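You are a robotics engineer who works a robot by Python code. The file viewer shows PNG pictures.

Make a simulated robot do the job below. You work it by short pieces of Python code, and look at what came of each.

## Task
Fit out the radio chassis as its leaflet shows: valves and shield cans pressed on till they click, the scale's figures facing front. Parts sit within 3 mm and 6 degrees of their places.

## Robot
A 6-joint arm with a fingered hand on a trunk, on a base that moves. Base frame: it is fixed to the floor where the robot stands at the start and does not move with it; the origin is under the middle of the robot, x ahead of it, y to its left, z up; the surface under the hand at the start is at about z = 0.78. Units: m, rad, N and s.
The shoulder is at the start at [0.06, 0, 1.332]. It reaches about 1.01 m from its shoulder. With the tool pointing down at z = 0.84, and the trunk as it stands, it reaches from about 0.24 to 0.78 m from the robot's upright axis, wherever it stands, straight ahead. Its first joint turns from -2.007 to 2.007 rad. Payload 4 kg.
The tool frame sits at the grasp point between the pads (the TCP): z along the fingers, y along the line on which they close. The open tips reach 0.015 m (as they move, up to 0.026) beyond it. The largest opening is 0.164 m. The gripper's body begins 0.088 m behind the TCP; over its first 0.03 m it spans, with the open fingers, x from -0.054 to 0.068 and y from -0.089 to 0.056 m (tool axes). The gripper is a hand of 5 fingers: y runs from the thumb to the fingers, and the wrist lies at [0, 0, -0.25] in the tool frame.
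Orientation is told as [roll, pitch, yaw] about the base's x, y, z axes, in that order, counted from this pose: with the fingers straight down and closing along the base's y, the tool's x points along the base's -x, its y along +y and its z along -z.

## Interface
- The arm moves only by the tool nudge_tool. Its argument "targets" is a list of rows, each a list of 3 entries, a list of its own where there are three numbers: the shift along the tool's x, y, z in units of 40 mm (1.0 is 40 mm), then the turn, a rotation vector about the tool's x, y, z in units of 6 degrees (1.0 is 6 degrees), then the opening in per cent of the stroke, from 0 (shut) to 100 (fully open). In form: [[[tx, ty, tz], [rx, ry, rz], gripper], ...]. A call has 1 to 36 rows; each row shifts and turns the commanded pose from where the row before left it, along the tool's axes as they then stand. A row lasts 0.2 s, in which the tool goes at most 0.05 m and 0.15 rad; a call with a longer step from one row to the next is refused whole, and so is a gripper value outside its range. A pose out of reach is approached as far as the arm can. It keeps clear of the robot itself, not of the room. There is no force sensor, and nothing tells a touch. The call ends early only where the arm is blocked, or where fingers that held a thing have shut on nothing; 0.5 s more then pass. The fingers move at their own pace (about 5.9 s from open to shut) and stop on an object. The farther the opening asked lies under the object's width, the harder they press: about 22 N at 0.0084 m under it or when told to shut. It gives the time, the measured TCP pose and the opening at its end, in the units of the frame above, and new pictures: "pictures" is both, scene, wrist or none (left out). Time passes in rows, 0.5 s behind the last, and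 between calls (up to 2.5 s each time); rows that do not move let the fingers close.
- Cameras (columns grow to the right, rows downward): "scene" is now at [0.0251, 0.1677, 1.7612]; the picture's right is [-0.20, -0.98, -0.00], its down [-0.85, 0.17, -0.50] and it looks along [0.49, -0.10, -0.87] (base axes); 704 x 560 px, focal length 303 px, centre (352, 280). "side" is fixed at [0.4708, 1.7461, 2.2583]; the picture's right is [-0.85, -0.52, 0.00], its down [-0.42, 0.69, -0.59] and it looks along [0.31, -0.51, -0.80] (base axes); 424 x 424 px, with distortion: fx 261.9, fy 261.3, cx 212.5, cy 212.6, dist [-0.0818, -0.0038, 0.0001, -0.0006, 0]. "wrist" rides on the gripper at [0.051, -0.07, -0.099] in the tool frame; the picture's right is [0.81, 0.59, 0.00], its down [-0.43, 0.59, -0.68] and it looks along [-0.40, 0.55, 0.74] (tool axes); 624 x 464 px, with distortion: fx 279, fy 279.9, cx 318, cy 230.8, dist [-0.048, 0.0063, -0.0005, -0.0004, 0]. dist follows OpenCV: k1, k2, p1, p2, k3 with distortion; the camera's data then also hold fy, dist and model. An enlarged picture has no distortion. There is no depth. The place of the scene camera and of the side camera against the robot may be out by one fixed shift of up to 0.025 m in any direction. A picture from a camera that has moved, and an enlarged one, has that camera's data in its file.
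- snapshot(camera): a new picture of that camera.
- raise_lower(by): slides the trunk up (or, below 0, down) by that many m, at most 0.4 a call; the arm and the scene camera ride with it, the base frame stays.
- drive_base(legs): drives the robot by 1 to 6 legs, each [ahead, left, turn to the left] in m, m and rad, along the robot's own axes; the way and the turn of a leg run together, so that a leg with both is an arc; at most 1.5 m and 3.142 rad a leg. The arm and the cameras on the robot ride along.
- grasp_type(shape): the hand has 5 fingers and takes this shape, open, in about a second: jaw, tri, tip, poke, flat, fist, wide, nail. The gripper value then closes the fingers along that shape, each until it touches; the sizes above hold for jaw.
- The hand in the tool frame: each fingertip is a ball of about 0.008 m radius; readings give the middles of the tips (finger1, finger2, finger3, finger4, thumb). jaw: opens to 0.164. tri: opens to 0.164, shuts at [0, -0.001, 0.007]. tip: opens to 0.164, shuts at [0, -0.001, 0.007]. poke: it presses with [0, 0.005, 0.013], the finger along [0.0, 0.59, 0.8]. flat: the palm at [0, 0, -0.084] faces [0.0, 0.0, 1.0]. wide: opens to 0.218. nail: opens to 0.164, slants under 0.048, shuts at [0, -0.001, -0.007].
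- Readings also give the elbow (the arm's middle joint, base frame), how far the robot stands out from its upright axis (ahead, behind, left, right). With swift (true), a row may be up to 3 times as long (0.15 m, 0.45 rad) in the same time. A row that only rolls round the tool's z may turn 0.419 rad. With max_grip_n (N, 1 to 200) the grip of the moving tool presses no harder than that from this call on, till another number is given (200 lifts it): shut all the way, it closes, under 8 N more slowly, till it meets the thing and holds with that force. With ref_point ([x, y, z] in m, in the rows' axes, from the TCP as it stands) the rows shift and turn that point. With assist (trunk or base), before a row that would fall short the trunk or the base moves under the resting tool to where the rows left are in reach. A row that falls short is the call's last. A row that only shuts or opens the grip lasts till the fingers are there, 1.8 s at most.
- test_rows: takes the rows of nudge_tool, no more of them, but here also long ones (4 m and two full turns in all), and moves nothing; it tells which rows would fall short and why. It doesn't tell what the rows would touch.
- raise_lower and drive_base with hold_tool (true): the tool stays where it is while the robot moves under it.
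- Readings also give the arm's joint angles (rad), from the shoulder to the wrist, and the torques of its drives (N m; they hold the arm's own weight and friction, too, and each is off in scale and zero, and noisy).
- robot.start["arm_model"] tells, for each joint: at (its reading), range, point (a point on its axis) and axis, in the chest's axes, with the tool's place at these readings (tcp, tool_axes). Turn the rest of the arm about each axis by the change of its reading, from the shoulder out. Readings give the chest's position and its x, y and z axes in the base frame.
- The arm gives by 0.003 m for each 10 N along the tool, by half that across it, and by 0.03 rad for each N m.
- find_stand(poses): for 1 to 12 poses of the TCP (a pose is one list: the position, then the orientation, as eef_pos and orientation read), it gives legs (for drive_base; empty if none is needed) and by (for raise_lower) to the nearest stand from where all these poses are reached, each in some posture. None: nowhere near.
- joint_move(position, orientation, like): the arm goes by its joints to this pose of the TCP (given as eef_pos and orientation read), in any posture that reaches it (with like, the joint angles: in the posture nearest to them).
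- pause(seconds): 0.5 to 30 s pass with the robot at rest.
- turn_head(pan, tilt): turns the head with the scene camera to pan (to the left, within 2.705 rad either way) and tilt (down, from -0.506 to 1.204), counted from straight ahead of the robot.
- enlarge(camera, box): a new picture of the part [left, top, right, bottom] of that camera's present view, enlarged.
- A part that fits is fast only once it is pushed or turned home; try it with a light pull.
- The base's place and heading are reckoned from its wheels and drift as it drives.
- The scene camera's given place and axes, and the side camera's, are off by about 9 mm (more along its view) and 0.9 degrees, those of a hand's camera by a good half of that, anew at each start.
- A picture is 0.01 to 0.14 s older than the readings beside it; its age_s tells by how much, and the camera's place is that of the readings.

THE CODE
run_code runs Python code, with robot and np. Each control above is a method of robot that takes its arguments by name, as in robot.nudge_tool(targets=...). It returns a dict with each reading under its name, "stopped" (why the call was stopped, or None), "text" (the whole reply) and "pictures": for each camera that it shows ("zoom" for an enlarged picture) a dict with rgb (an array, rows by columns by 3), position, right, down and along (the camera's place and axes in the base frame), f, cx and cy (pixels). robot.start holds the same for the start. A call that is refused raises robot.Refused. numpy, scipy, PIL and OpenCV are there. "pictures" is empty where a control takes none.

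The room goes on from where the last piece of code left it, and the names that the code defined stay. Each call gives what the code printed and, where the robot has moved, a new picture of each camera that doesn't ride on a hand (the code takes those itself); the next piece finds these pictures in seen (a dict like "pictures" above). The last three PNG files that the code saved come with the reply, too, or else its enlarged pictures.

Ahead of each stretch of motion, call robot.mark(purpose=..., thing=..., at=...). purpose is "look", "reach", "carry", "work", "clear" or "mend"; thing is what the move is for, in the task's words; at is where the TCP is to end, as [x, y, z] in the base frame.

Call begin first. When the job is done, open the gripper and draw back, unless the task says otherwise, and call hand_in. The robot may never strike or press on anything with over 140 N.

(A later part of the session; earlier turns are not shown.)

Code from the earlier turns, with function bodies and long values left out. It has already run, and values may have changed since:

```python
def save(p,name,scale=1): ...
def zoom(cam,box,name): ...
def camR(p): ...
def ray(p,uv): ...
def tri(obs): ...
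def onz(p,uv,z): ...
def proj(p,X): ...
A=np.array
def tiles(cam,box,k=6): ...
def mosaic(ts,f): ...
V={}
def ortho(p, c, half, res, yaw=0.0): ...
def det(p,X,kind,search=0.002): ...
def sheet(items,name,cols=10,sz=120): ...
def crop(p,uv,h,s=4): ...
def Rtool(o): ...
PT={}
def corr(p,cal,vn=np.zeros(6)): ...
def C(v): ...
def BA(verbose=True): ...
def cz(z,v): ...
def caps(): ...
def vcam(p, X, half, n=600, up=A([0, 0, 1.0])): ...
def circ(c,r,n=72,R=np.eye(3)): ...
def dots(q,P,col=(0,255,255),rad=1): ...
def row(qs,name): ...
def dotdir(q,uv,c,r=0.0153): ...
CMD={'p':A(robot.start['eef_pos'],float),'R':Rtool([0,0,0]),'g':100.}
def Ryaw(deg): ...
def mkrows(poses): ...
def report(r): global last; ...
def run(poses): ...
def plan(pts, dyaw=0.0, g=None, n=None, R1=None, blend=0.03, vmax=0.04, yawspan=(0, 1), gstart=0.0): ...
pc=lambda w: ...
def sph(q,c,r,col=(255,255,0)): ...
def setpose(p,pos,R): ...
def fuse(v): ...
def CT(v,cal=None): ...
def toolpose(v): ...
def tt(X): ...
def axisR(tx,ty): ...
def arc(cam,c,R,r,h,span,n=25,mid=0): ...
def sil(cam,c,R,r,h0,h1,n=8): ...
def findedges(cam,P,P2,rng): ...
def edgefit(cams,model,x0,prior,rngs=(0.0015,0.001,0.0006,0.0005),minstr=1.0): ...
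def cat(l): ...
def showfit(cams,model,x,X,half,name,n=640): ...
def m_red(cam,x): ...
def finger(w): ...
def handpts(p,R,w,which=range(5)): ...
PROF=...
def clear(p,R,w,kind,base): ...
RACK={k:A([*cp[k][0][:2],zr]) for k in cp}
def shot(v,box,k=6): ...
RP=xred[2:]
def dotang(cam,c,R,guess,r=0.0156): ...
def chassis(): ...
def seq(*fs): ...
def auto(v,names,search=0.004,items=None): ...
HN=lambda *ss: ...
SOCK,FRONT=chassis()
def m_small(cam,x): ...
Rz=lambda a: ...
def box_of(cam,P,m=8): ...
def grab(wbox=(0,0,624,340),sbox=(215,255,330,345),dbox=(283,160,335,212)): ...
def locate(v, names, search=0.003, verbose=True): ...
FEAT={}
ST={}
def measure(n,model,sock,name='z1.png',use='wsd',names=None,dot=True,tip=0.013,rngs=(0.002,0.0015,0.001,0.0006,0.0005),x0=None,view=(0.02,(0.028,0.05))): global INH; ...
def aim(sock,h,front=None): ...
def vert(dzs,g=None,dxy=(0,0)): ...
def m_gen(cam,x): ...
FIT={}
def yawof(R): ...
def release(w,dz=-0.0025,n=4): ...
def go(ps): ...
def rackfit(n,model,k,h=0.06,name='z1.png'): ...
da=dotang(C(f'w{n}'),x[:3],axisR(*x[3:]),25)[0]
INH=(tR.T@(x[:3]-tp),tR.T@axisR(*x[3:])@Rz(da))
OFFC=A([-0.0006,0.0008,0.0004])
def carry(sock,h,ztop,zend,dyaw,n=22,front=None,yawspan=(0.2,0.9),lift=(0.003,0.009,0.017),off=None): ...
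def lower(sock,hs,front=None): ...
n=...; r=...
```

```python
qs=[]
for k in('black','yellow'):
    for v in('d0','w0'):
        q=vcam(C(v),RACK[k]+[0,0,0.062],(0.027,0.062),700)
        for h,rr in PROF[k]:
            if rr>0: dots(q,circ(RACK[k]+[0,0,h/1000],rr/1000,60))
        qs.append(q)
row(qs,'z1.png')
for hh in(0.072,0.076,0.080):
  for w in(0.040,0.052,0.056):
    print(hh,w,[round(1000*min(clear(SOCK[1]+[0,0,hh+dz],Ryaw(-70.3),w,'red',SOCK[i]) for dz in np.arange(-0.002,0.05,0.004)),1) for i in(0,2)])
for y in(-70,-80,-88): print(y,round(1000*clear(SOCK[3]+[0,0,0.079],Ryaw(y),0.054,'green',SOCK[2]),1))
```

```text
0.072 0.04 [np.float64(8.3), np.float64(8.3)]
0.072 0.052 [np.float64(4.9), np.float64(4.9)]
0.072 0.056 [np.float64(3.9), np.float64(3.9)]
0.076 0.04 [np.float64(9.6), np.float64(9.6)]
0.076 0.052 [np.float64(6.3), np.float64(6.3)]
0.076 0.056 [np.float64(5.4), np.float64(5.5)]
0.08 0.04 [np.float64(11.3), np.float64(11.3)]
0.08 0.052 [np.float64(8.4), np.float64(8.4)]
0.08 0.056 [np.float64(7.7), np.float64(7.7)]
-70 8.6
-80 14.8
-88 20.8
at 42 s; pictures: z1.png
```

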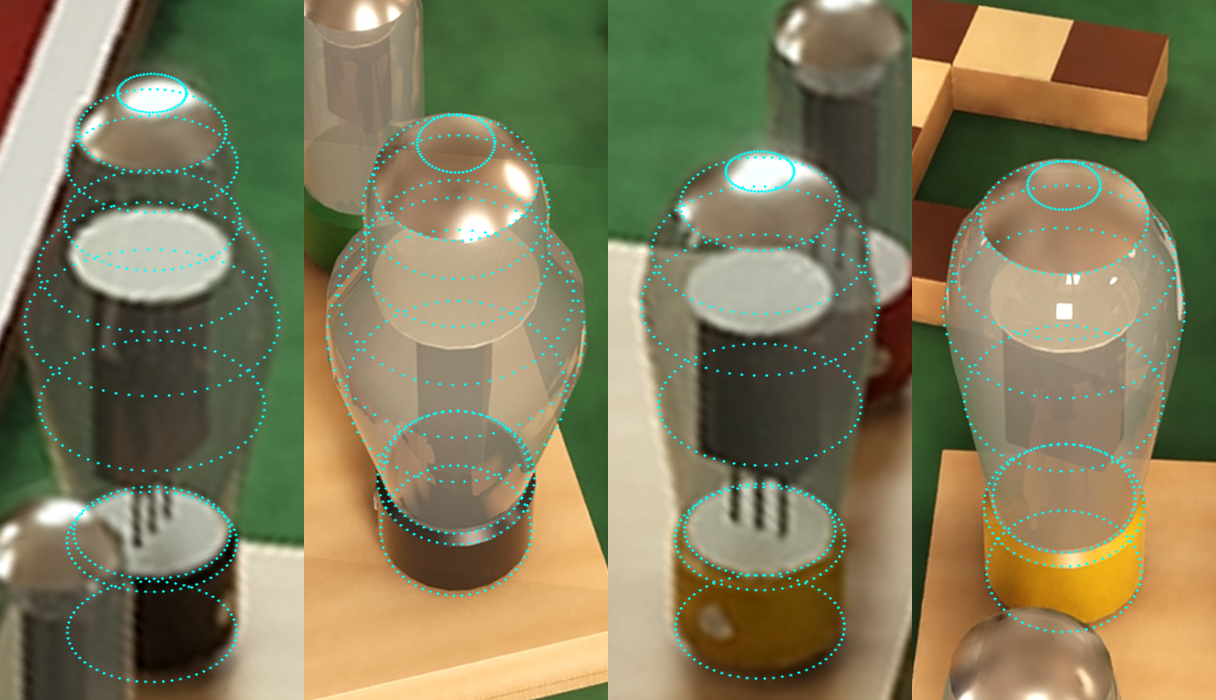

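```python
def mk_model(k):
    f=FIT[k]
    def m(cam,x):
        c=x[:3];R=axisR(x[3],x[4]);l=[arc(cam,c,R,RP[0],RP[1],65),sil(cam,c,R,RP[0],0.004,0.016),arc(cam,c,R,f[2],f[3],60)]
        if np.linalg.norm(cam['position']-c)<0.5: l+=[arc(cam,c,R,f[4],f[5],80),arc(cam,c,R,f[6],f[7],70)]
        return cat(l)
    return m
m_black,m_yellow=mk_model('black'),mk_model('yellow')
OFFR=A([-0.002,0.0,0.0])
def reach(tgt,yaw,dyaw,w,ztop=1.0,zend=1.01,n=22,yawspan=(0.15,0.8),gstart=0.15):
    p0=CMD['p'].copy();pe=tgt-OFFR
    return go(seq(lambda:plan([[p0[0],p0[1],ztop],[pe[0],pe[1],zend],pe+[0,0,0.02]],dyaw,R1=Ryaw(yaw),g=pc(w),n=n,yawspan=yawspan,gstart=gstart),
       lambda:[(pe+[0,0,dz],Ryaw(yaw),pc(w)) for dz in(0.012,0.005,0)]))
robot.mark(purpose='clear',thing='green valve',at=(SOCK[2]+[0,0,0.065]).tolist())
r=run(release(0.040,n=3))
tgt=RACK['black']+[0,0,0.076]
robot.mark(purpose='reach',thing='black valve',at=tgt.tolist())
r=reach(tgt,-87,-87-yawof(CMD['R']),0.060)
n=grab((220,80,420,420),None,None)
x,tp,tR=rackfit(n,m_black,'black',0.07);print(dotang(C(f'w{n}'),x[:3],axisR(*x[3:]),147)[:2])
```

```text
t 43.3 stopped None pos [0.5454, 0.2717, 0.905] ori [  0.57   0.46 -69.96] w 0.0401
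  err mm [ 0.1678 -0.6862  0.1444] rot err deg [ 0.0181 -0.0091 -0.0218]
  q [-0.508, 0.998, 0.0, 1.63, 0.017, 0.499, 0.143] tau [-0.11, -15.88, -0.67, -6.12, 0.03, -0.01, 0.34] chest [0.0009, 0.0032, 1.3315]
25 rows
t 49.5 stopped None pos [0.422, -0.2107, 0.8789] ori [ -0.29  -0.06 -86.8 ] w 0.0598
  err mm [-1.273  -0.0278  0.5829] rot err deg [-0.0727  0.283   0.1968]
  q [0.527, 0.904, 0.0, 2.042, -0.01, 0.195, -0.571] tau [-0.4, -13.06, -0.47, -2.81, 0.1, -0.06, 0.23] chest [0.0016, -0.0001, 1.3312]
[ 0.4204 -0.2112  0.8016  0.0046 -0.0021] [0.0001 0.     0.0002 0.001  0.0008] vs stored [-0.8899 -0.4817 -0.6949] 
 in tool [-0.0011 -0.0014  0.0076] tool-cmd [-0.0012  0.0005  0.0009]
(np.float64(146.8088032485443), np.float64(0.010568027888446166))
at 49 s; pictures: scene, side, z1.png
```

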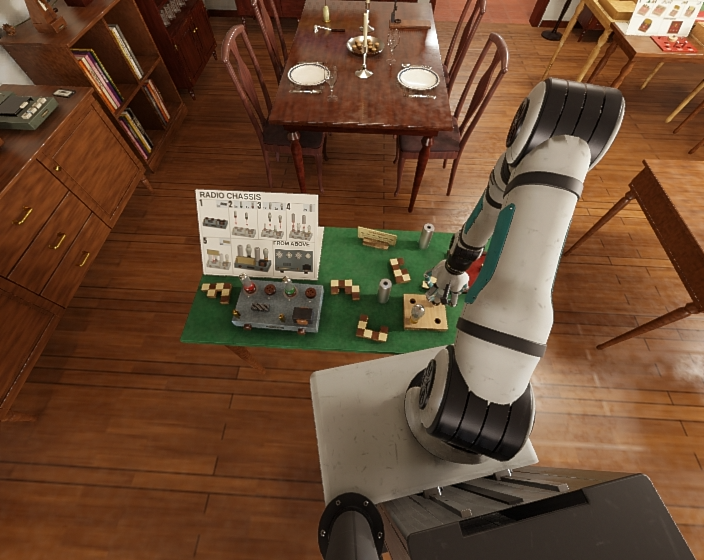

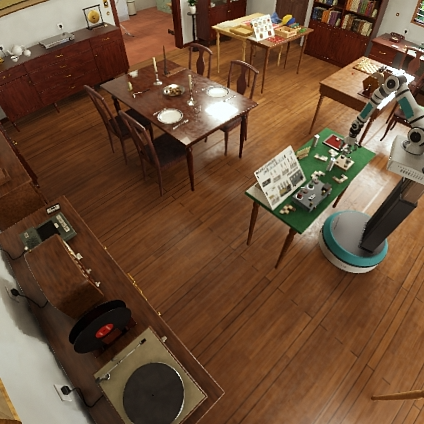

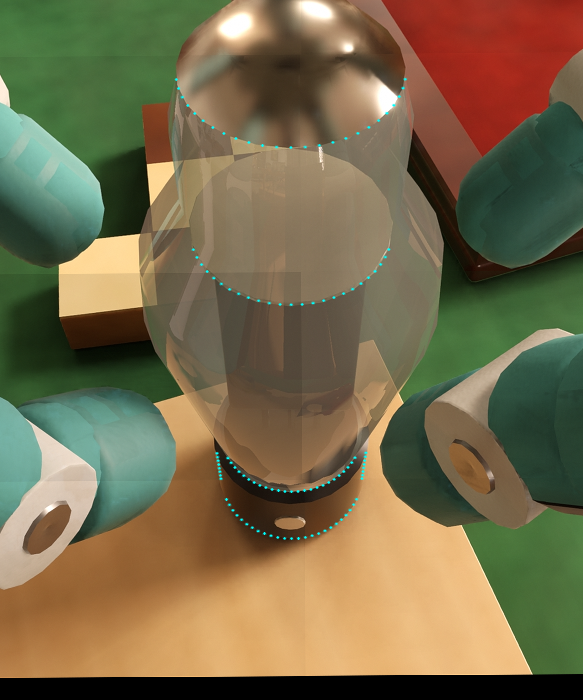

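```python
p=CMD['p']+CMD['R']@[-0.0013,-0.0013,0.001]
r=run([(p,CMD['R'],0)]*3);print(r['fingertips'])
n=grab((220,80,420,420),None,None)
x,tp,tR=rackfit(n,m_black,'black',0.07);da=dotang(C(f'w{n}'),x[:3],axisR(*x[3:]),147)[0];print(da)
INH=(tR.T@(x[:3]-tp),tR.T@axisR(*x[3:])@Rz(da));print(INH)
```

```text
t 50.6 stopped None pos [0.4188, -0.2113, 0.8782] ori [ -0.17  -0.06 -86.8 ] w 0.0413
  err mm [-3.2428  0.7385  0.8829] rot err deg [-0.0665  0.1685  0.1968]
  q [0.531, 0.908, 0.0, 2.044, -0.009, 0.192, -0.576] tau [-0.23, -13.46, -0.5, -2.69, 0.07, -0.08, 0.27] chest [0.0015, -0.0001, 1.3312]
[[0.0275, -0.009, 0.007], [0.017, 0.0225, 0.0066], [-0.017, 0.0216, 0.0067], [-0.0274, -0.0089, 0.0072], [0.0, -0.0305, 0.0069]]
[ 0.4199 -0.2112  0.8008 -0.0042  0.0042] [0.0001 0.     0.0002 0.001  0.0007] vs stored [-1.395  -0.4947 -1.5423] 
 in tool [0.0003 0.0001 0.0066] tool-cmd [-0.0025  0.0009  0.0001]
146.19632487775058
(array([0.    , 0.0006, 0.0766]), array([[ 0.6011, -0.7992,  0.0035],
       [-0.7991, -0.6011, -0.0072],
       [ 0.0079,  0.0015, -1.    ]]))
at 51 s; pictures: scene, side, z1.png
```

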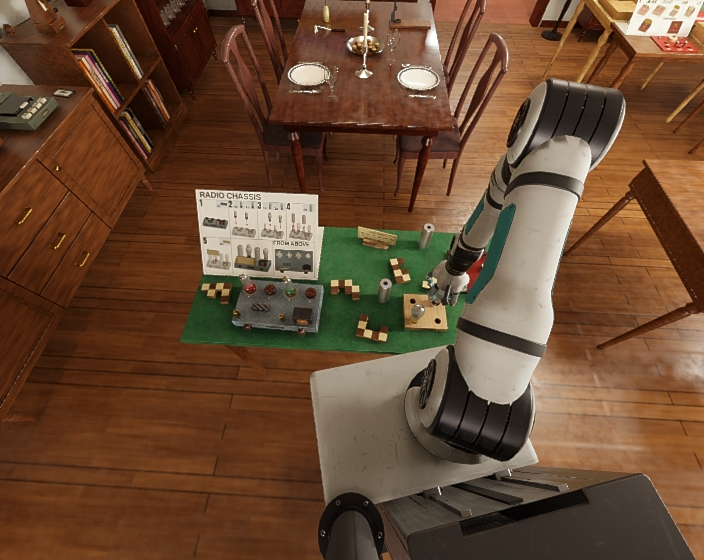

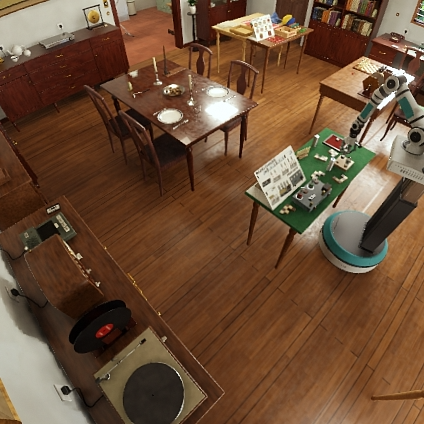

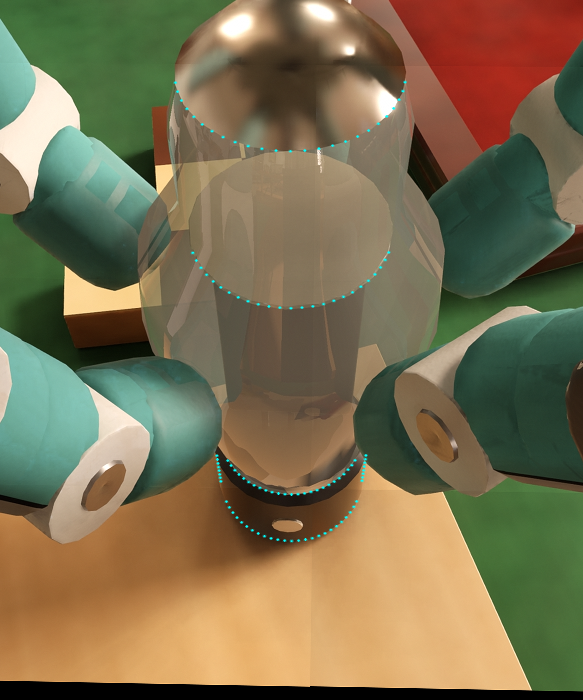

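```python
OFFC=A([-0.0006,0.0011,0.0003])
robot.mark(purpose='carry',thing='black valve',at=(SOCK[1]+[0,0,0.077]).tolist())
r=carry(SOCK[1],0.024,1.025,1.05,FRONT-da,n=25);print(r['fingertips'])
CHN=['D1','D2','D3','D4']+HN(2,4)
n=grab((0,0,624,400));measure(n,m_black,SOCK[1],view=(0.045,(0.04,0.07)))
```

```text
30 rows
t 57.6 stopped None pos [0.5629, 0.3411, 0.9415] ori [ -0.52  -0.06 -69.33] w 0.0434
  err mm [-1.4385  0.0106  1.153 ] rot err deg [-0.2805  0.0064  0.0541]
  q [-0.593, 1.023, 0.0, 1.435, 0.005, 0.688, 0.229] tau [-0.06, -17.69, -0.68, -7.8, 0.1, -0.04, 0.22] chest [0.0018, 0.0028, 1.331]
[[0.0265, -0.0088, 0.0065], [0.0161, 0.0217, 0.0062], [-0.0152, 0.0216, 0.0059], [-0.0246, -0.007, 0.0058], [-0.0001, -0.0282, 0.005]]
w18 9 rms 1.39 [ 0.0004  0.0003  0.0001  0.0027  0.0001 -0.0003]
s18 10 rms 0.21 [ 0.      0.     -0.0001  0.0001 -0.     -0.0004]
d18 8 rms 0.27 [-0.0001  0.     -0.      0.      0.     -0.    ]
fit [ 0.5629  0.3422  0.8668 -0.0054  0.0024] [0.     0.     0.0001 0.0006 0.0004] 
 tip - socket mm [-0.7002 -0.3583 13.7977] base height mm 26.8 dot-front -0.6
 in tool [ 0.0006 -0.      0.0739] [ 0.0061 -0.0119 -0.9999] tool-cmd [-0.0006  0.0006  0.0003]
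at 58 s; pictures: scene, side, z1.png
```

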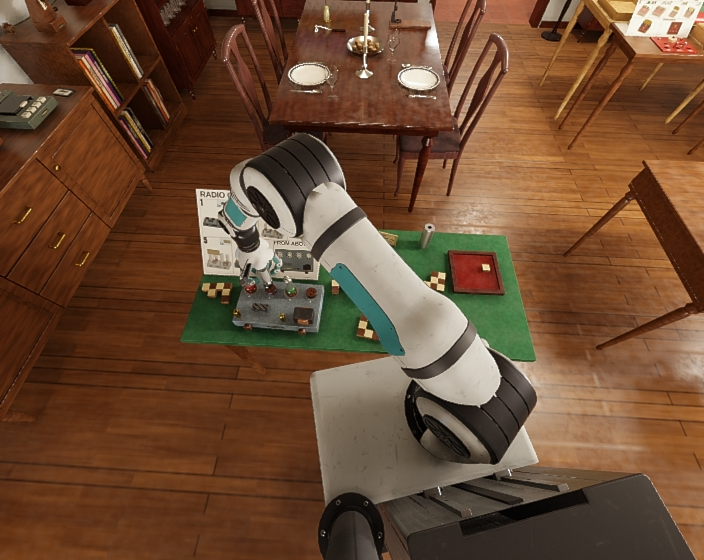

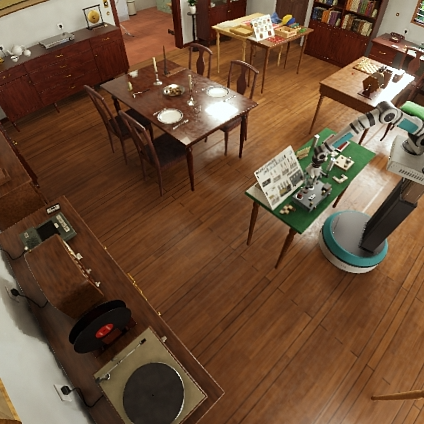

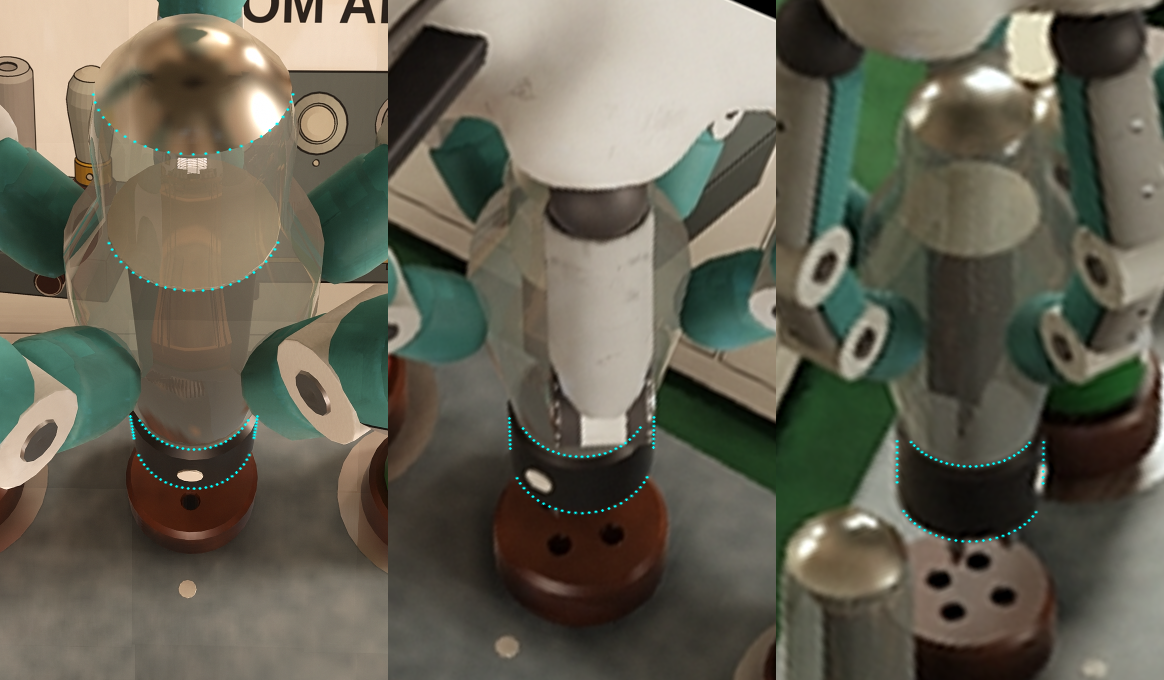

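```python
r=lower(SOCK[1],[0.023,0.019,0.0155,0.013,0.0105,0.008]);print(r['fingertips'])
n=grab((0,0,624,400));measure(n,m_black,SOCK[1],view=(0.045,(0.04,0.07)))
```

```text
t 59.1 stopped None pos [0.5651, 0.3426, 0.9211] ori [ -0.86   0.34 -68.93] w 0.0433
  err mm [-0.4172  1.3481 -0.4426] rot err deg [-0.1654  0.1569 -0.1531]
  q [-0.59, 1.07, 0.0, 1.403, 0.014, 0.682, 0.209] tau [-0.53, -18.18, -0.53, -7.07, -0.01, 0.08, 0.34] chest [0.0021, 0.0029, 1.331]
[[0.0265, -0.0088, 0.0065], [0.0161, 0.0217, 0.0062], [-0.0152, 0.0216, 0.0059], [-0.0246, -0.007, 0.0058], [-0.0001, -0.0282, 0.005]]
w19 8 rms 1.38 [-0.0001 -0.0007  0.0005 -0.0009  0.001  -0.0002]
s19 8 rms 0.14 [-0.     -0.      0.      0.0001  0.     -0.0004]
d19 3 rms 0.34 [-0.  0. -0.  0.  0. -0.]
fit [ 0.5633  0.3425  0.8476 -0.0001  0.0026] [0.     0.     0.0001 0.0006 0.0005] 
 tip - socket mm [-0.3262 -0.0514 -5.3735] base height mm 7.6 dot-front -0.1
 in tool [0.0005 0.0002 0.0738] [ 0.0072 -0.0165 -0.9998] tool-cmd [-0.0009  0.0007 -0.0001]
at 59 s; pictures: scene, side, z1.png
```

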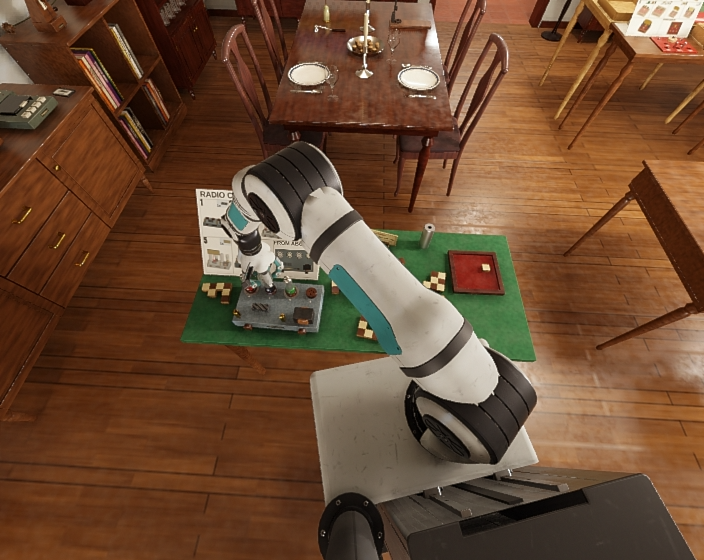

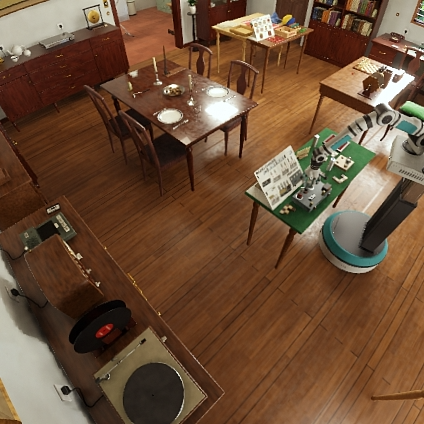

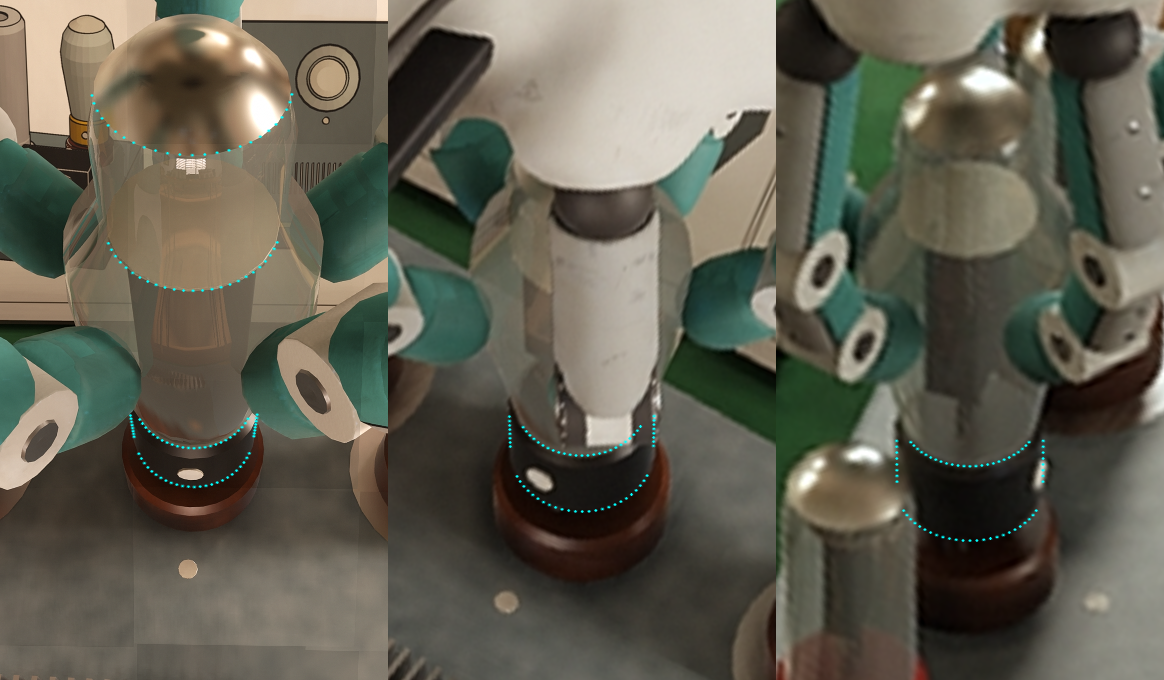

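```python
robot.mark(purpose='work',thing='black valve',at=(SOCK[1]+[0,0,0.074]).tolist())
r=vert(-A([0.002,0.0045,0.007,0.0095,0.012,0.014,0.0155]))
n=grab((0,0,624,400));measure(n,m_black,SOCK[1],view=(0.045,(0.04,0.07)))
if ST['c'][2]-SOCK[1][2]<0.0013:
    d=(ST['tp']-CMD['p'])[2]+0.003
    r=vert(d*A([0.35,0.7,0.9,1]))
    n=grab((0,0,624,400));measure(n,m_black,SOCK[1],'z2.png',view=(0.045,(0.04,0.07)))
```

```text
t 60.6 stopped None pos [0.5643, 0.3421, 0.9152] ori [ -0.8    0.29 -68.81] w 0.0433
  err mm [-1.2172  0.8481  9.1574] rot err deg [-0.1982  0.0826 -0.0389]
  q [-0.592, 1.094, 0.0, 1.382, 0.012, 0.675, 0.211] tau [-1.75, -10.98, -0.65, -3.93, 0.61, -0.61, 0.4] chest [0.0001, 0.0018, 1.3319]
  tips [[0.0265, -0.0088, 0.0065], [0.0161, 0.0217, 0.0062], [-0.0152, 0.0216, 0.0059], [-0.0262, -0.0082, 0.0056], [-0.0001, -0.0282, 0.005]]
w20 8 rms 1.37 [ 0.0002 -0.0001 -0.0005  0.0005  0.0008 -0.0002]
s20 8 rms 0.16 [-0.0001 -0.0001  0.0001  0.0001  0.     -0.0004]
d20 3 rms 0.33 [-0.  0. -0.  0.  0. -0.]
fit [ 0.5638  0.3427  0.8403 -0.001  -0.0005] [0.     0.     0.0001 0.0006 0.0005] 
 tip - socket mm [  0.1722   0.2416 -12.7013] base height mm 0.3 dot-front 0.2
 in tool [0.0004 0.0001 0.0734] [ 0.0053 -0.0152 -0.9999] tool-cmd [-0.0005  0.001   0.0077]
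t 61.6 stopped None pos [0.5629, 0.3431, 0.9144] ori [ -0.86   0.11 -68.87] w 0.043
  err mm [-2.6172  1.8481 -2.3272] rot err deg [-0.3792  0.074  -0.0962]
  q [-0.592, 1.08, 0.0, 1.401, 0.01, 0.668, 0.215] tau [-1.82, -19.64, -0.68, -6.78, 0.58, 0.83, 0.35] chest [0.0033, 0.0028, 1.3312]
  tips [[0.0265, -0.0088, 0.0065], [0.0161, 0.0217, 0.0062], [-0.0161, 0.0211, 0.0059], [-0.0262, -0.0082, 0.0056], [-0.0001, -0.0282, 0.005]]
w21 8 rms 1.44 [ 0.0014 -0.0012 -0.      0.0003 -0.0003 -0.0011]
s21 8 rms 0.14 [-0.0001 -0.      0.0001  0.0002  0.     -0.0004]
d21 3 rms 0.32 [-0.  0. -0.  0.  0. -0.]
fit [ 0.5638  0.3428  0.8404 -0.0029  0.0008] [0.     0.     0.0001 0.0006 0.0005] 
 tip - socket mm [  0.1256   0.2743 -12.5696] base height mm 0.4 dot-front 0.1
 in tool [0.0006 0.0004 0.0739] [ 0.0044 -0.0168 -0.9998] tool-cmd [-0.0008  0.001  -0.0024]
at 62 s; pictures: scene, side, z1.png, z2.png
```

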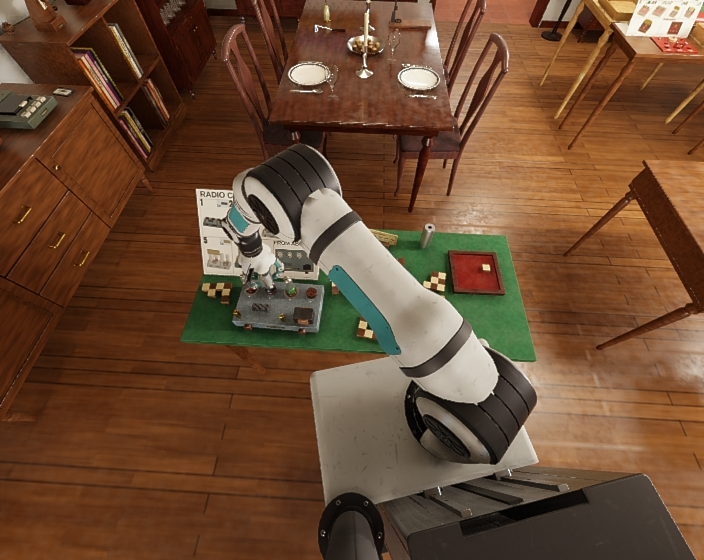

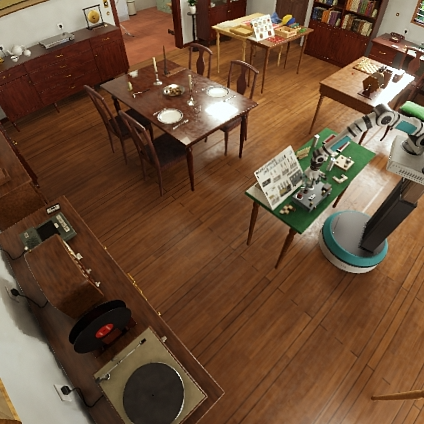

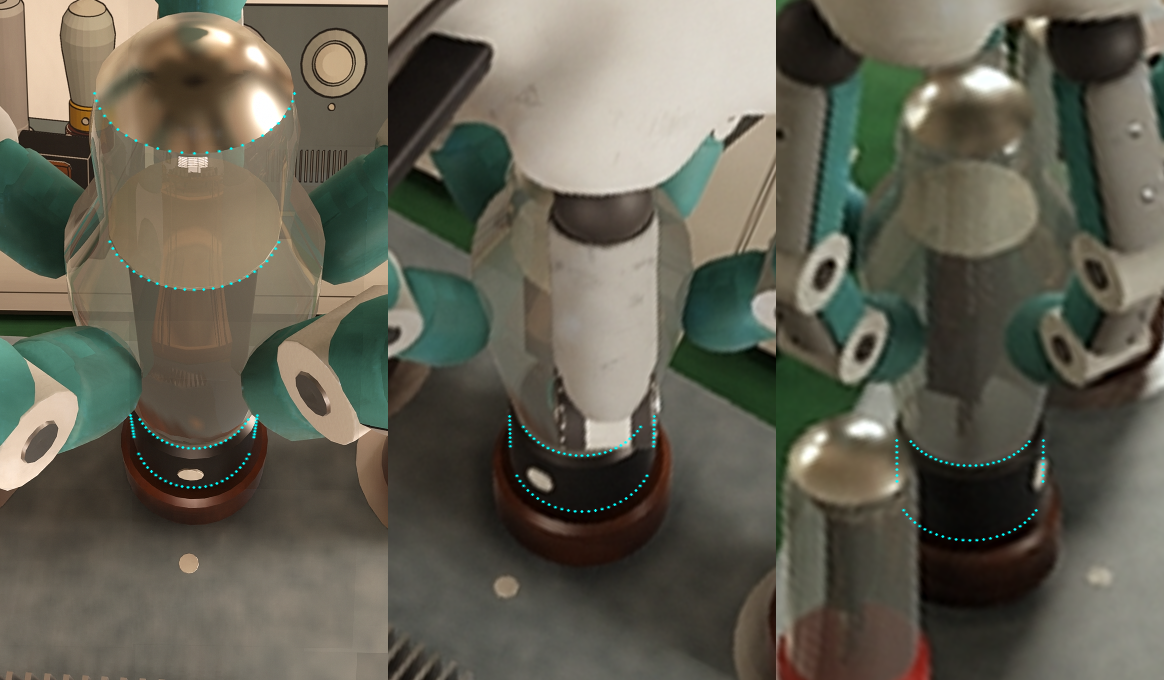

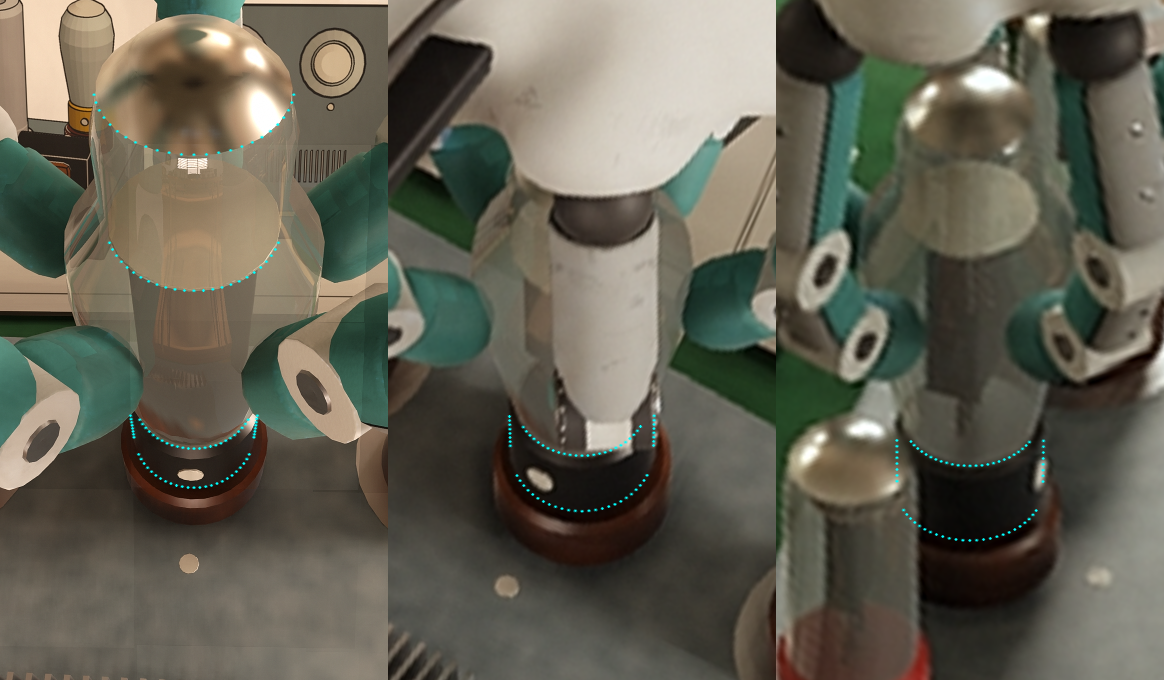

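```python
robot.mark(purpose='clear',thing='black valve',at=(SOCK[1]+[0,0,0.074]).tolist())
r=run(release(0.052,dz=-0.002,n=2))
tgt=RACK['yellow']+[0,0,0.079]
robot.mark(purpose='reach',thing='yellow valve',at=tgt.tolist())
r=reach(tgt,-188,-188-yawof(CMD['R']),0.056,ztop=1.02,zend=0.99,n=23,yawspan=(0.2,0.88),gstart=0.2)
n=grab((220,80,420,420),None,None)
x,tp,tR=rackfit(n,m_yellow,'yellow',0.072);print(dotang(C(f'w{n}'),x[:3],axisR(*x[3:]),56)[:2])
V['s22']=mosaic(tiles('scene',[215,255,330,345]),1818);save(V['s22'],'z2.png')
```

```text
t 62.5 stopped None pos [0.5639, 0.3428, 0.9157] ori [ -0.86   0.34 -68.81] w 0.049
  err mm [-1.6172  1.5481  0.9728] rot err deg [-0.1656  0.1567 -0.0385]
  q [-0.592, 1.084, 0.0, 1.395, 0.014, 0.675, 0.211] tau [-0.57, -17.52, -0.57, -7.65, 0.3, 0.16, 0.24] chest [0.0026, 0.0027, 1.3314]
26 rows
t 68.7 stopped None pos [0.3735, -0.1159, 0.883] ori [  0.06  -0.06 171.94] w 0.0572
  err mm [-0.911   0.3287  1.6829] rot err deg [-0.0487  0.0647 -0.0553]
  q [0.356, 0.843, 0.0, 2.29, 0.005, 0.009, 1.349] tau [-0.65, -12.21, -0.49, 0.01, 0.01, -0.05, 0.32] chest [0.0016, -0.0012, 1.3306]
[ 0.3724 -0.1173  0.8031  0.0017  0.001 ] [0.0001 0.0001 0.0003 0.0009 0.001 ] vs stored [ 0.0311 -1.0404  0.8047] 
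 in tool [-0.0003  0.0015  0.0079] tool-cmd [-0.0014  0.0004  0.0017]
(np.float64(56.060085690968435), np.float64(0.010758226332970574))
at 69 s; pictures: scene, side, z1.png, z2.png
```

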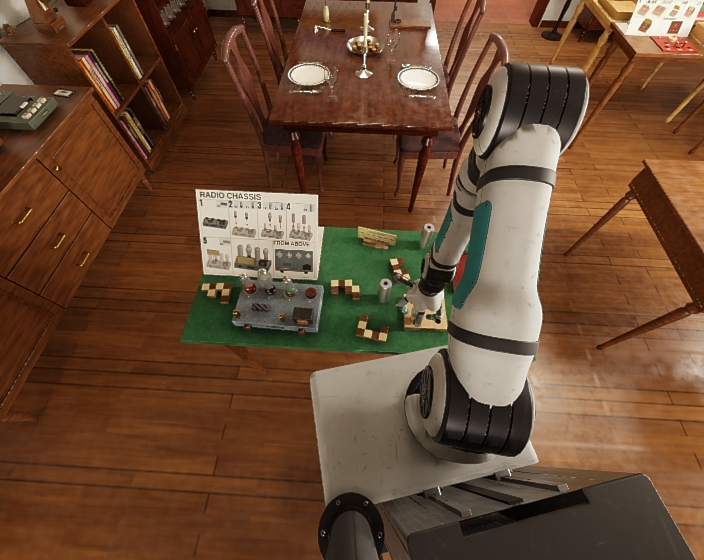

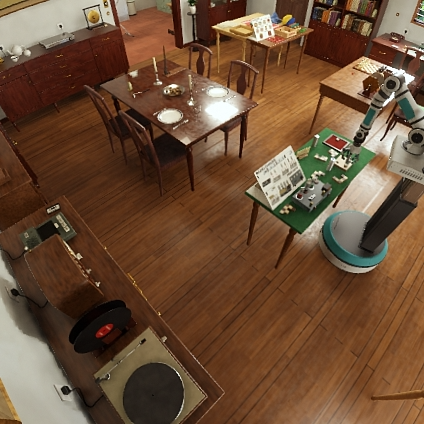

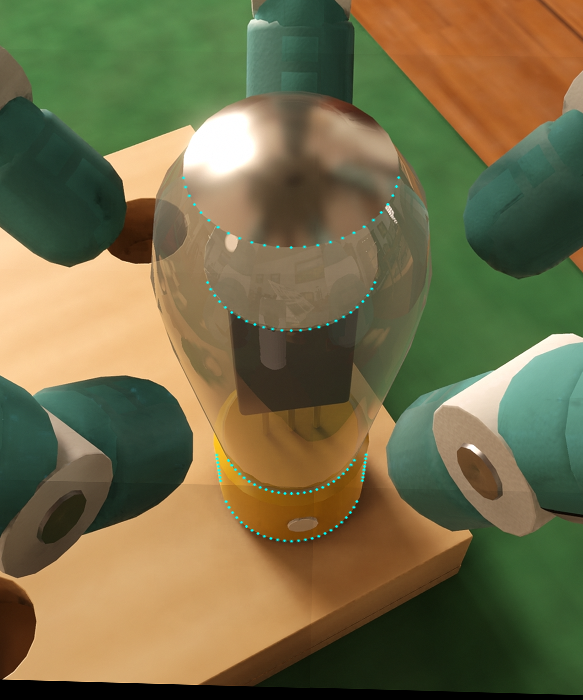

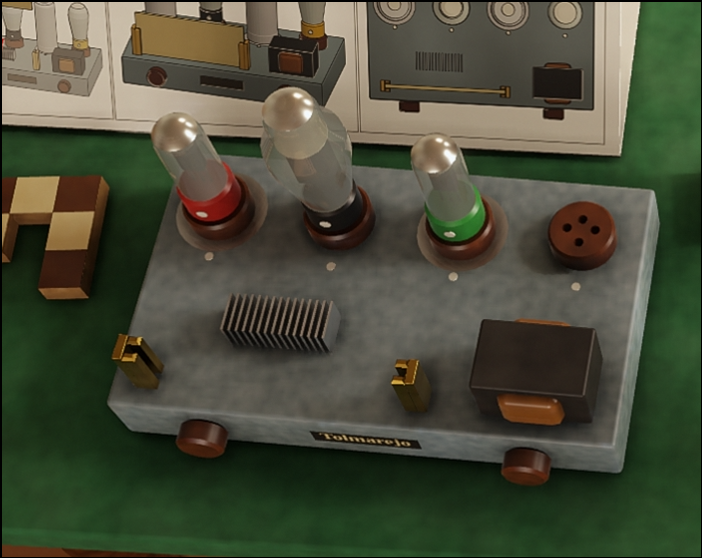

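```python
p=CMD['p']+CMD['R']@[-0.0005,0.001,0.0005]
r=run([(p,CMD['R'],0)]*5);print(r['fingertips'])
n=grab((220,80,420,420),None,None)
x,tp,tR=rackfit(n,m_yellow,'yellow',0.072);da=dotang(C(f'w{n}'),x[:3],axisR(*x[3:]),56)[0];print(da)
INH=(tR.T@(x[:3]-tp),tR.T@axisR(*x[3:])@Rz(da));print(INH)
```

```text
t 70.2 stopped None pos [0.371, -0.117, 0.8813] ori [  0.06  -0.06 171.94] w 0.0383
  err mm [-2.7767  0.1494  0.4829] rot err deg [-0.0487  0.0647 -0.0553]
  q [0.36, 0.845, 0.0, 2.29, 0.005, 0.007, 1.346] tau [-0.27, -12.05, -0.25, -0.41, -0.03, -0.11, 0.3] chest [0.0016, -0.0012, 1.3305]
[[0.0262, -0.0085, 0.006], [0.016, 0.0207, 0.0056], [-0.0133, 0.0203, 0.0048], [-0.0231, -0.0076, 0.0056], [0.0002, -0.0263, 0.0058]]
[ 0.3718 -0.1173  0.8021  0.01    0.0113] [0.0001 0.0001 0.0003 0.0009 0.0009] vs stored [-0.5878 -1.0979 -0.2654] 
 in tool [ 0.0013 -0.0004  0.007 ] tool-cmd [-0.0026  0.0004  0.0002]
55.896915913078686
(array([0.0007, 0.0004, 0.079 ]), array([[ 0.4396, -0.8981,  0.0083],
       [-0.8981, -0.4397, -0.0118],
       [ 0.0143, -0.0022, -0.9999]]))
at 70 s; pictures: scene, side, z1.png
```

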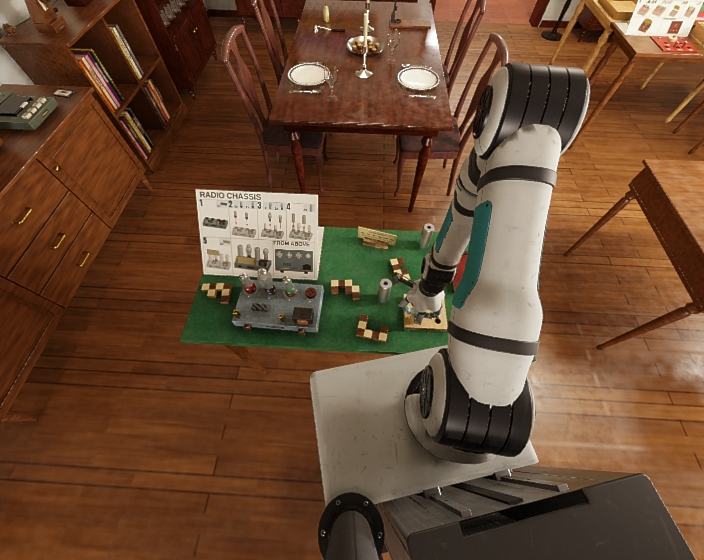

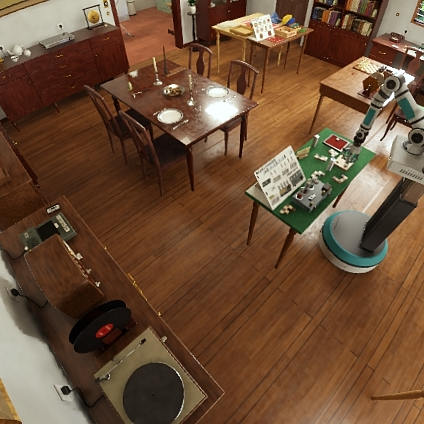

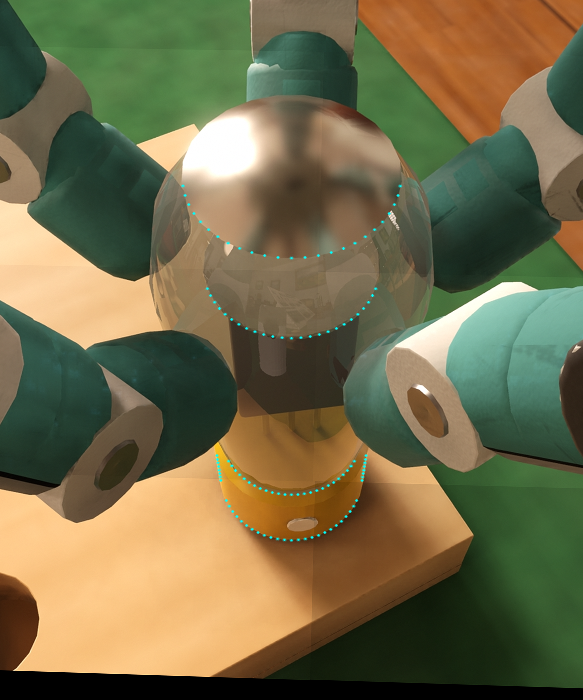

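```python
robot.mark(purpose='carry',thing='yellow valve',at=(SOCK[3]+[0,0,0.079]).tolist())
OFFC=A([-0.0008,0.0011,0.0])
r=carry(SOCK[3],0.024,1.0,1.0,FRONT-da,n=19);print(r['fingertips'])
CHN=['D1','D2','D3','D4']+HN(4)
n=grab((0,0,624,400));measure(n,m_yellow,SOCK[3],view=(0.04,(0.04,0.065)))
print([(a,np.round(proj(C(f'w{n}'),PT[a])-b,1)) for a,b,c in FEAT[f'w{n}']]);save(V[f'w{n}'],'z2.png',0.28)
```

```text
24 rows
t 75.9 stopped None pos [0.524, 0.2073, 0.9433] ori [ -0.8    0.69 -80.39] w 0.0389
  err mm [-1.914   1.3693  0.2464] rot err deg [ 0.1896  0.1583 -0.1347]
  q [-0.41, 0.845, 0.0, 1.824, 0.033, 0.483, 0.211] tau [0.12, -15.4, -0.68, -5.36, 0.12, -0.05, 0.25] chest [0.0009, 0.0022, 1.3321]
[[0.0262, -0.0085, 0.006], [0.016, 0.0207, 0.0056], [-0.0143, 0.0188, 0.0058], [-0.0231, -0.0076, 0.0056], [0.0005, -0.0272, 0.0064]]
w24 3 rms 0.75 [ 0.0001 -0.0001  0.0002  0.0004 -0.0004 -0.0012]
s24 6 rms 0.15 [-0.     -0.      0.      0.0001  0.     -0.0004]
d24 8 rms 0.25 [-0.0001  0.     -0.      0.      0.     -0.    ]
fit [ 0.5226  0.2096  0.8654  0.0036 -0.0066] [0.     0.     0.0001 0.0005 0.0005] 
 tip - socket mm [-1.8664  1.433  12.2762] base height mm 25.3 dot-front 0.5
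 in tool [ 0.0013 -0.0003  0.0777] [ 0.0036 -0.0118 -0.9999] tool-cmd [-0.0016  0.0018 -0.0001]
[('D2', array([0.2, 0.6])), ('D3', array([-0.3, -1.1])), ('D4', array([-0. ,  0.2]))]
at 76 s; pictures: scene, side, z1.png, z2.png
```

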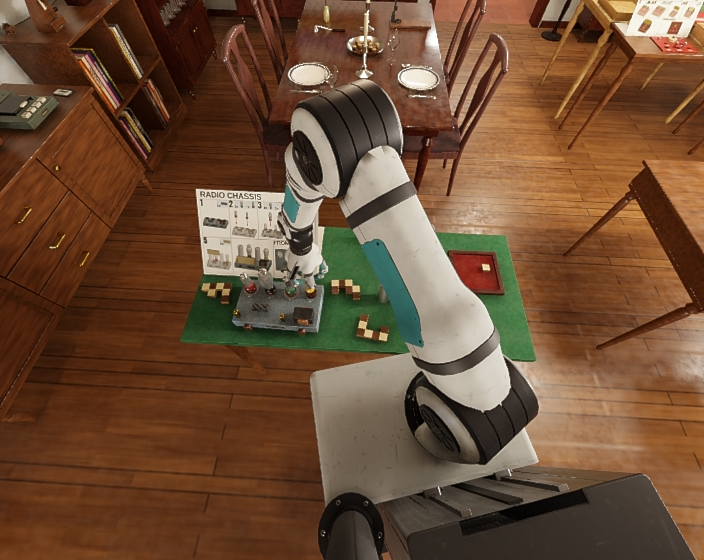

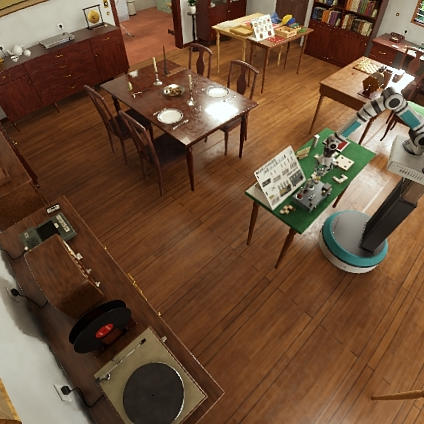

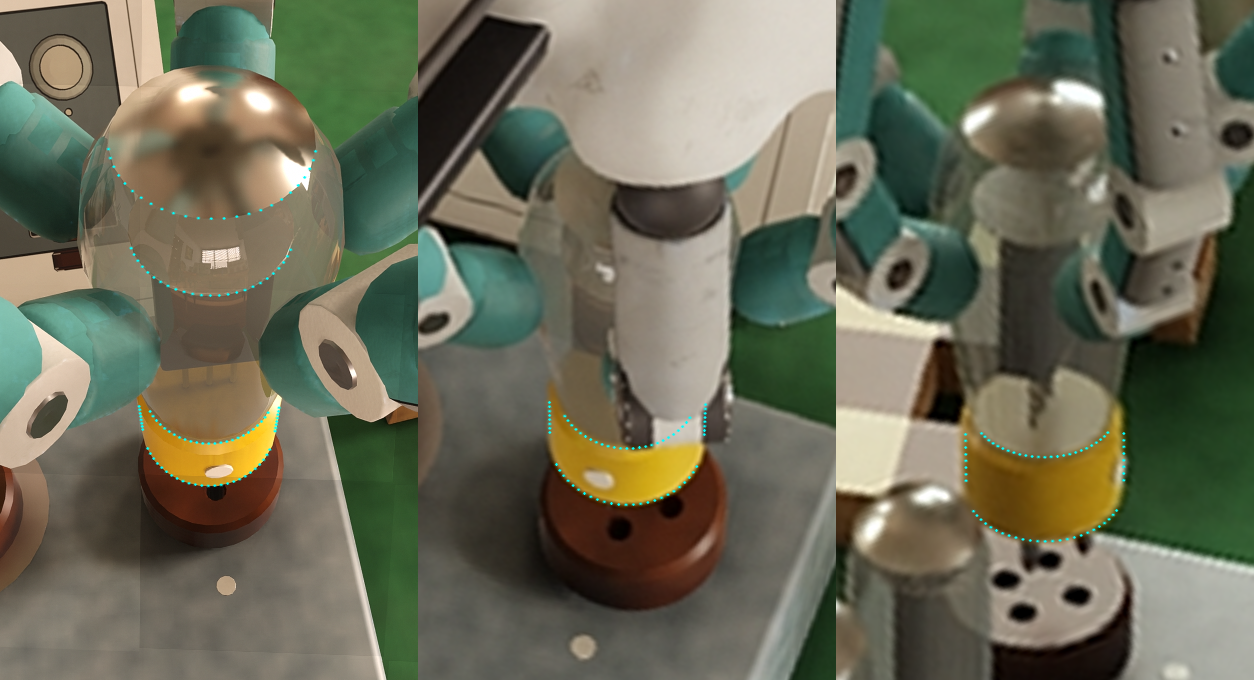

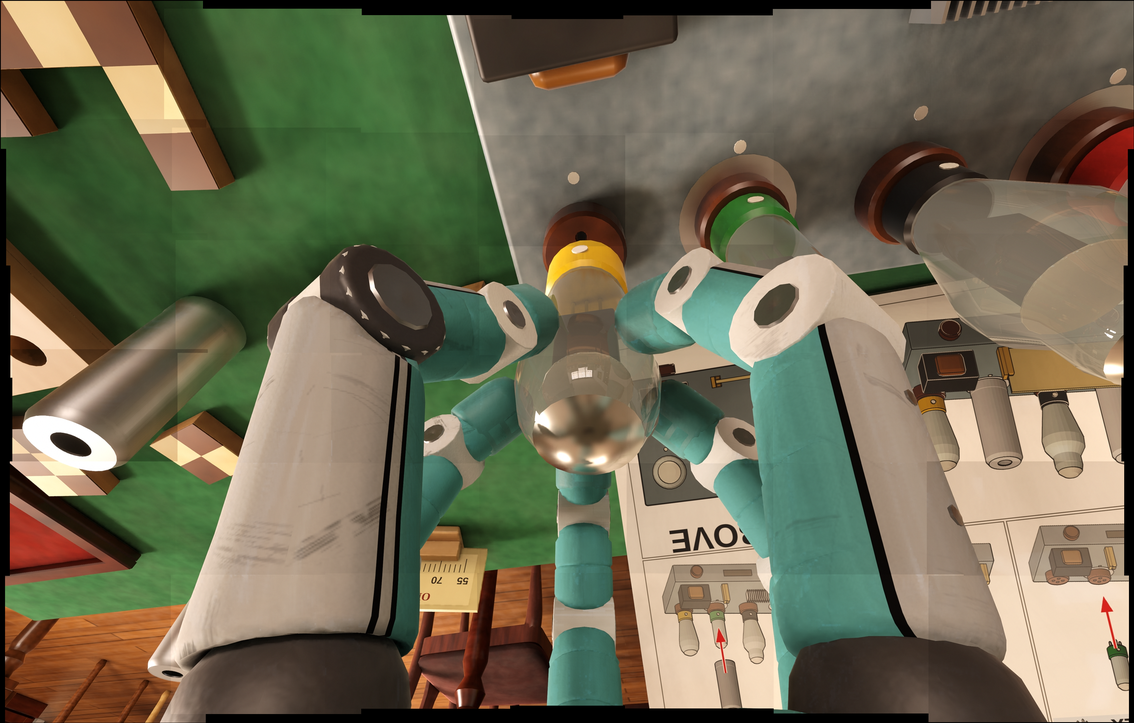

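```python
r=lower(SOCK[3]+[-0.0003,0.0003,0],[0.022,0.018,0.0155])
n=grab((200,0,624,330));measure(n,m_yellow,SOCK[3],view=(0.04,(0.04,0.065)))
if np.hypot(*(ST['c']-SOCK[3])[:2])<0.001:
    r=lower(SOCK[3],[0.0135,0.011,0.008])
    n=grab((200,0,624,330));measure(n,m_yellow,SOCK[3],'z2.png',view=(0.04,(0.04,0.065)))
```

```text
t 76.8 stopped None pos [0.5267, 0.2075, 0.933] ori [ -0.74  -0.06 -80.84] w 0.0389
  err mm [-0.446   2.1159 -0.2938] rot err deg [-0.1552  0.1819 -0.1283]
  q [-0.415, 0.869, 0.0, 1.812, 0.005, 0.471, 0.25] tau [-0.47, -15.29, -0.42, -5.84, -0.12, 0.02, 0.33] chest [0.001, 0.0022, 1.3322]
w25 3 rms 0.82 [ 0.     -0.0003  0.0004  0.     -0.0004 -0.0017]
s25 5 rms 0.12 [ 0.     -0.      0.     -0.0002 -0.0001  0.    ]
d25 7 rms 0.31 [-0.0001  0.     -0.      0.      0.     -0.    ]
fit [ 0.5247  0.2083  0.856  -0.0017  0.0034] [0.     0.     0.0001 0.0005 0.0005] 
 tip - socket mm [ 0.3744 -0.0024  2.8911] base height mm 15.9 dot-front 0.0
 in tool [ 0.0013 -0.0003  0.0775] [ 0.0034 -0.0127 -0.9999] tool-cmd [-0.001   0.0018  0.0002]
t 77.8 stopped None pos [0.5266, 0.2072, 0.9258] ori [ -0.74   0.   -80.84] w 0.0393
  err mm [-0.3247  2.1222  0.4039] rot err deg [-0.2937  0.094  -0.0972]
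  q [-0.414, 0.887, 0.0, 1.803, 0.007, 0.461, 0.248] tau [0.14, -15.04, -0.56, -5.96, 0.08, 0.04, 0.27] chest [0.001, 0.0023, 1.3322]
w26 3 rms 0.84 [-0.0002 -0.0003  0.0003 -0.      0.0002 -0.0011]
s26 4 rms 0.17 [-0.     -0.      0.0001  0.0001 -0.     -0.0003]
d26 4 rms 0.24 [-0.  0. -0.  0.  0. -0.]
fit [0.5243 0.2083 0.8484 0.0031 0.0001] [0.     0.     0.0001 0.0006 0.0005] 
 tip - socket mm [-0.1222 -0.0007 -4.6462] base height mm 8.4 dot-front 0.3
 in tool [ 0.0016 -0.0006  0.0775] [ 0.     -0.0091 -1.    ] tool-cmd [-0.0008  0.0018  0.0005]
at 78 s; pictures: scene, side, z1.png, z2.png
```

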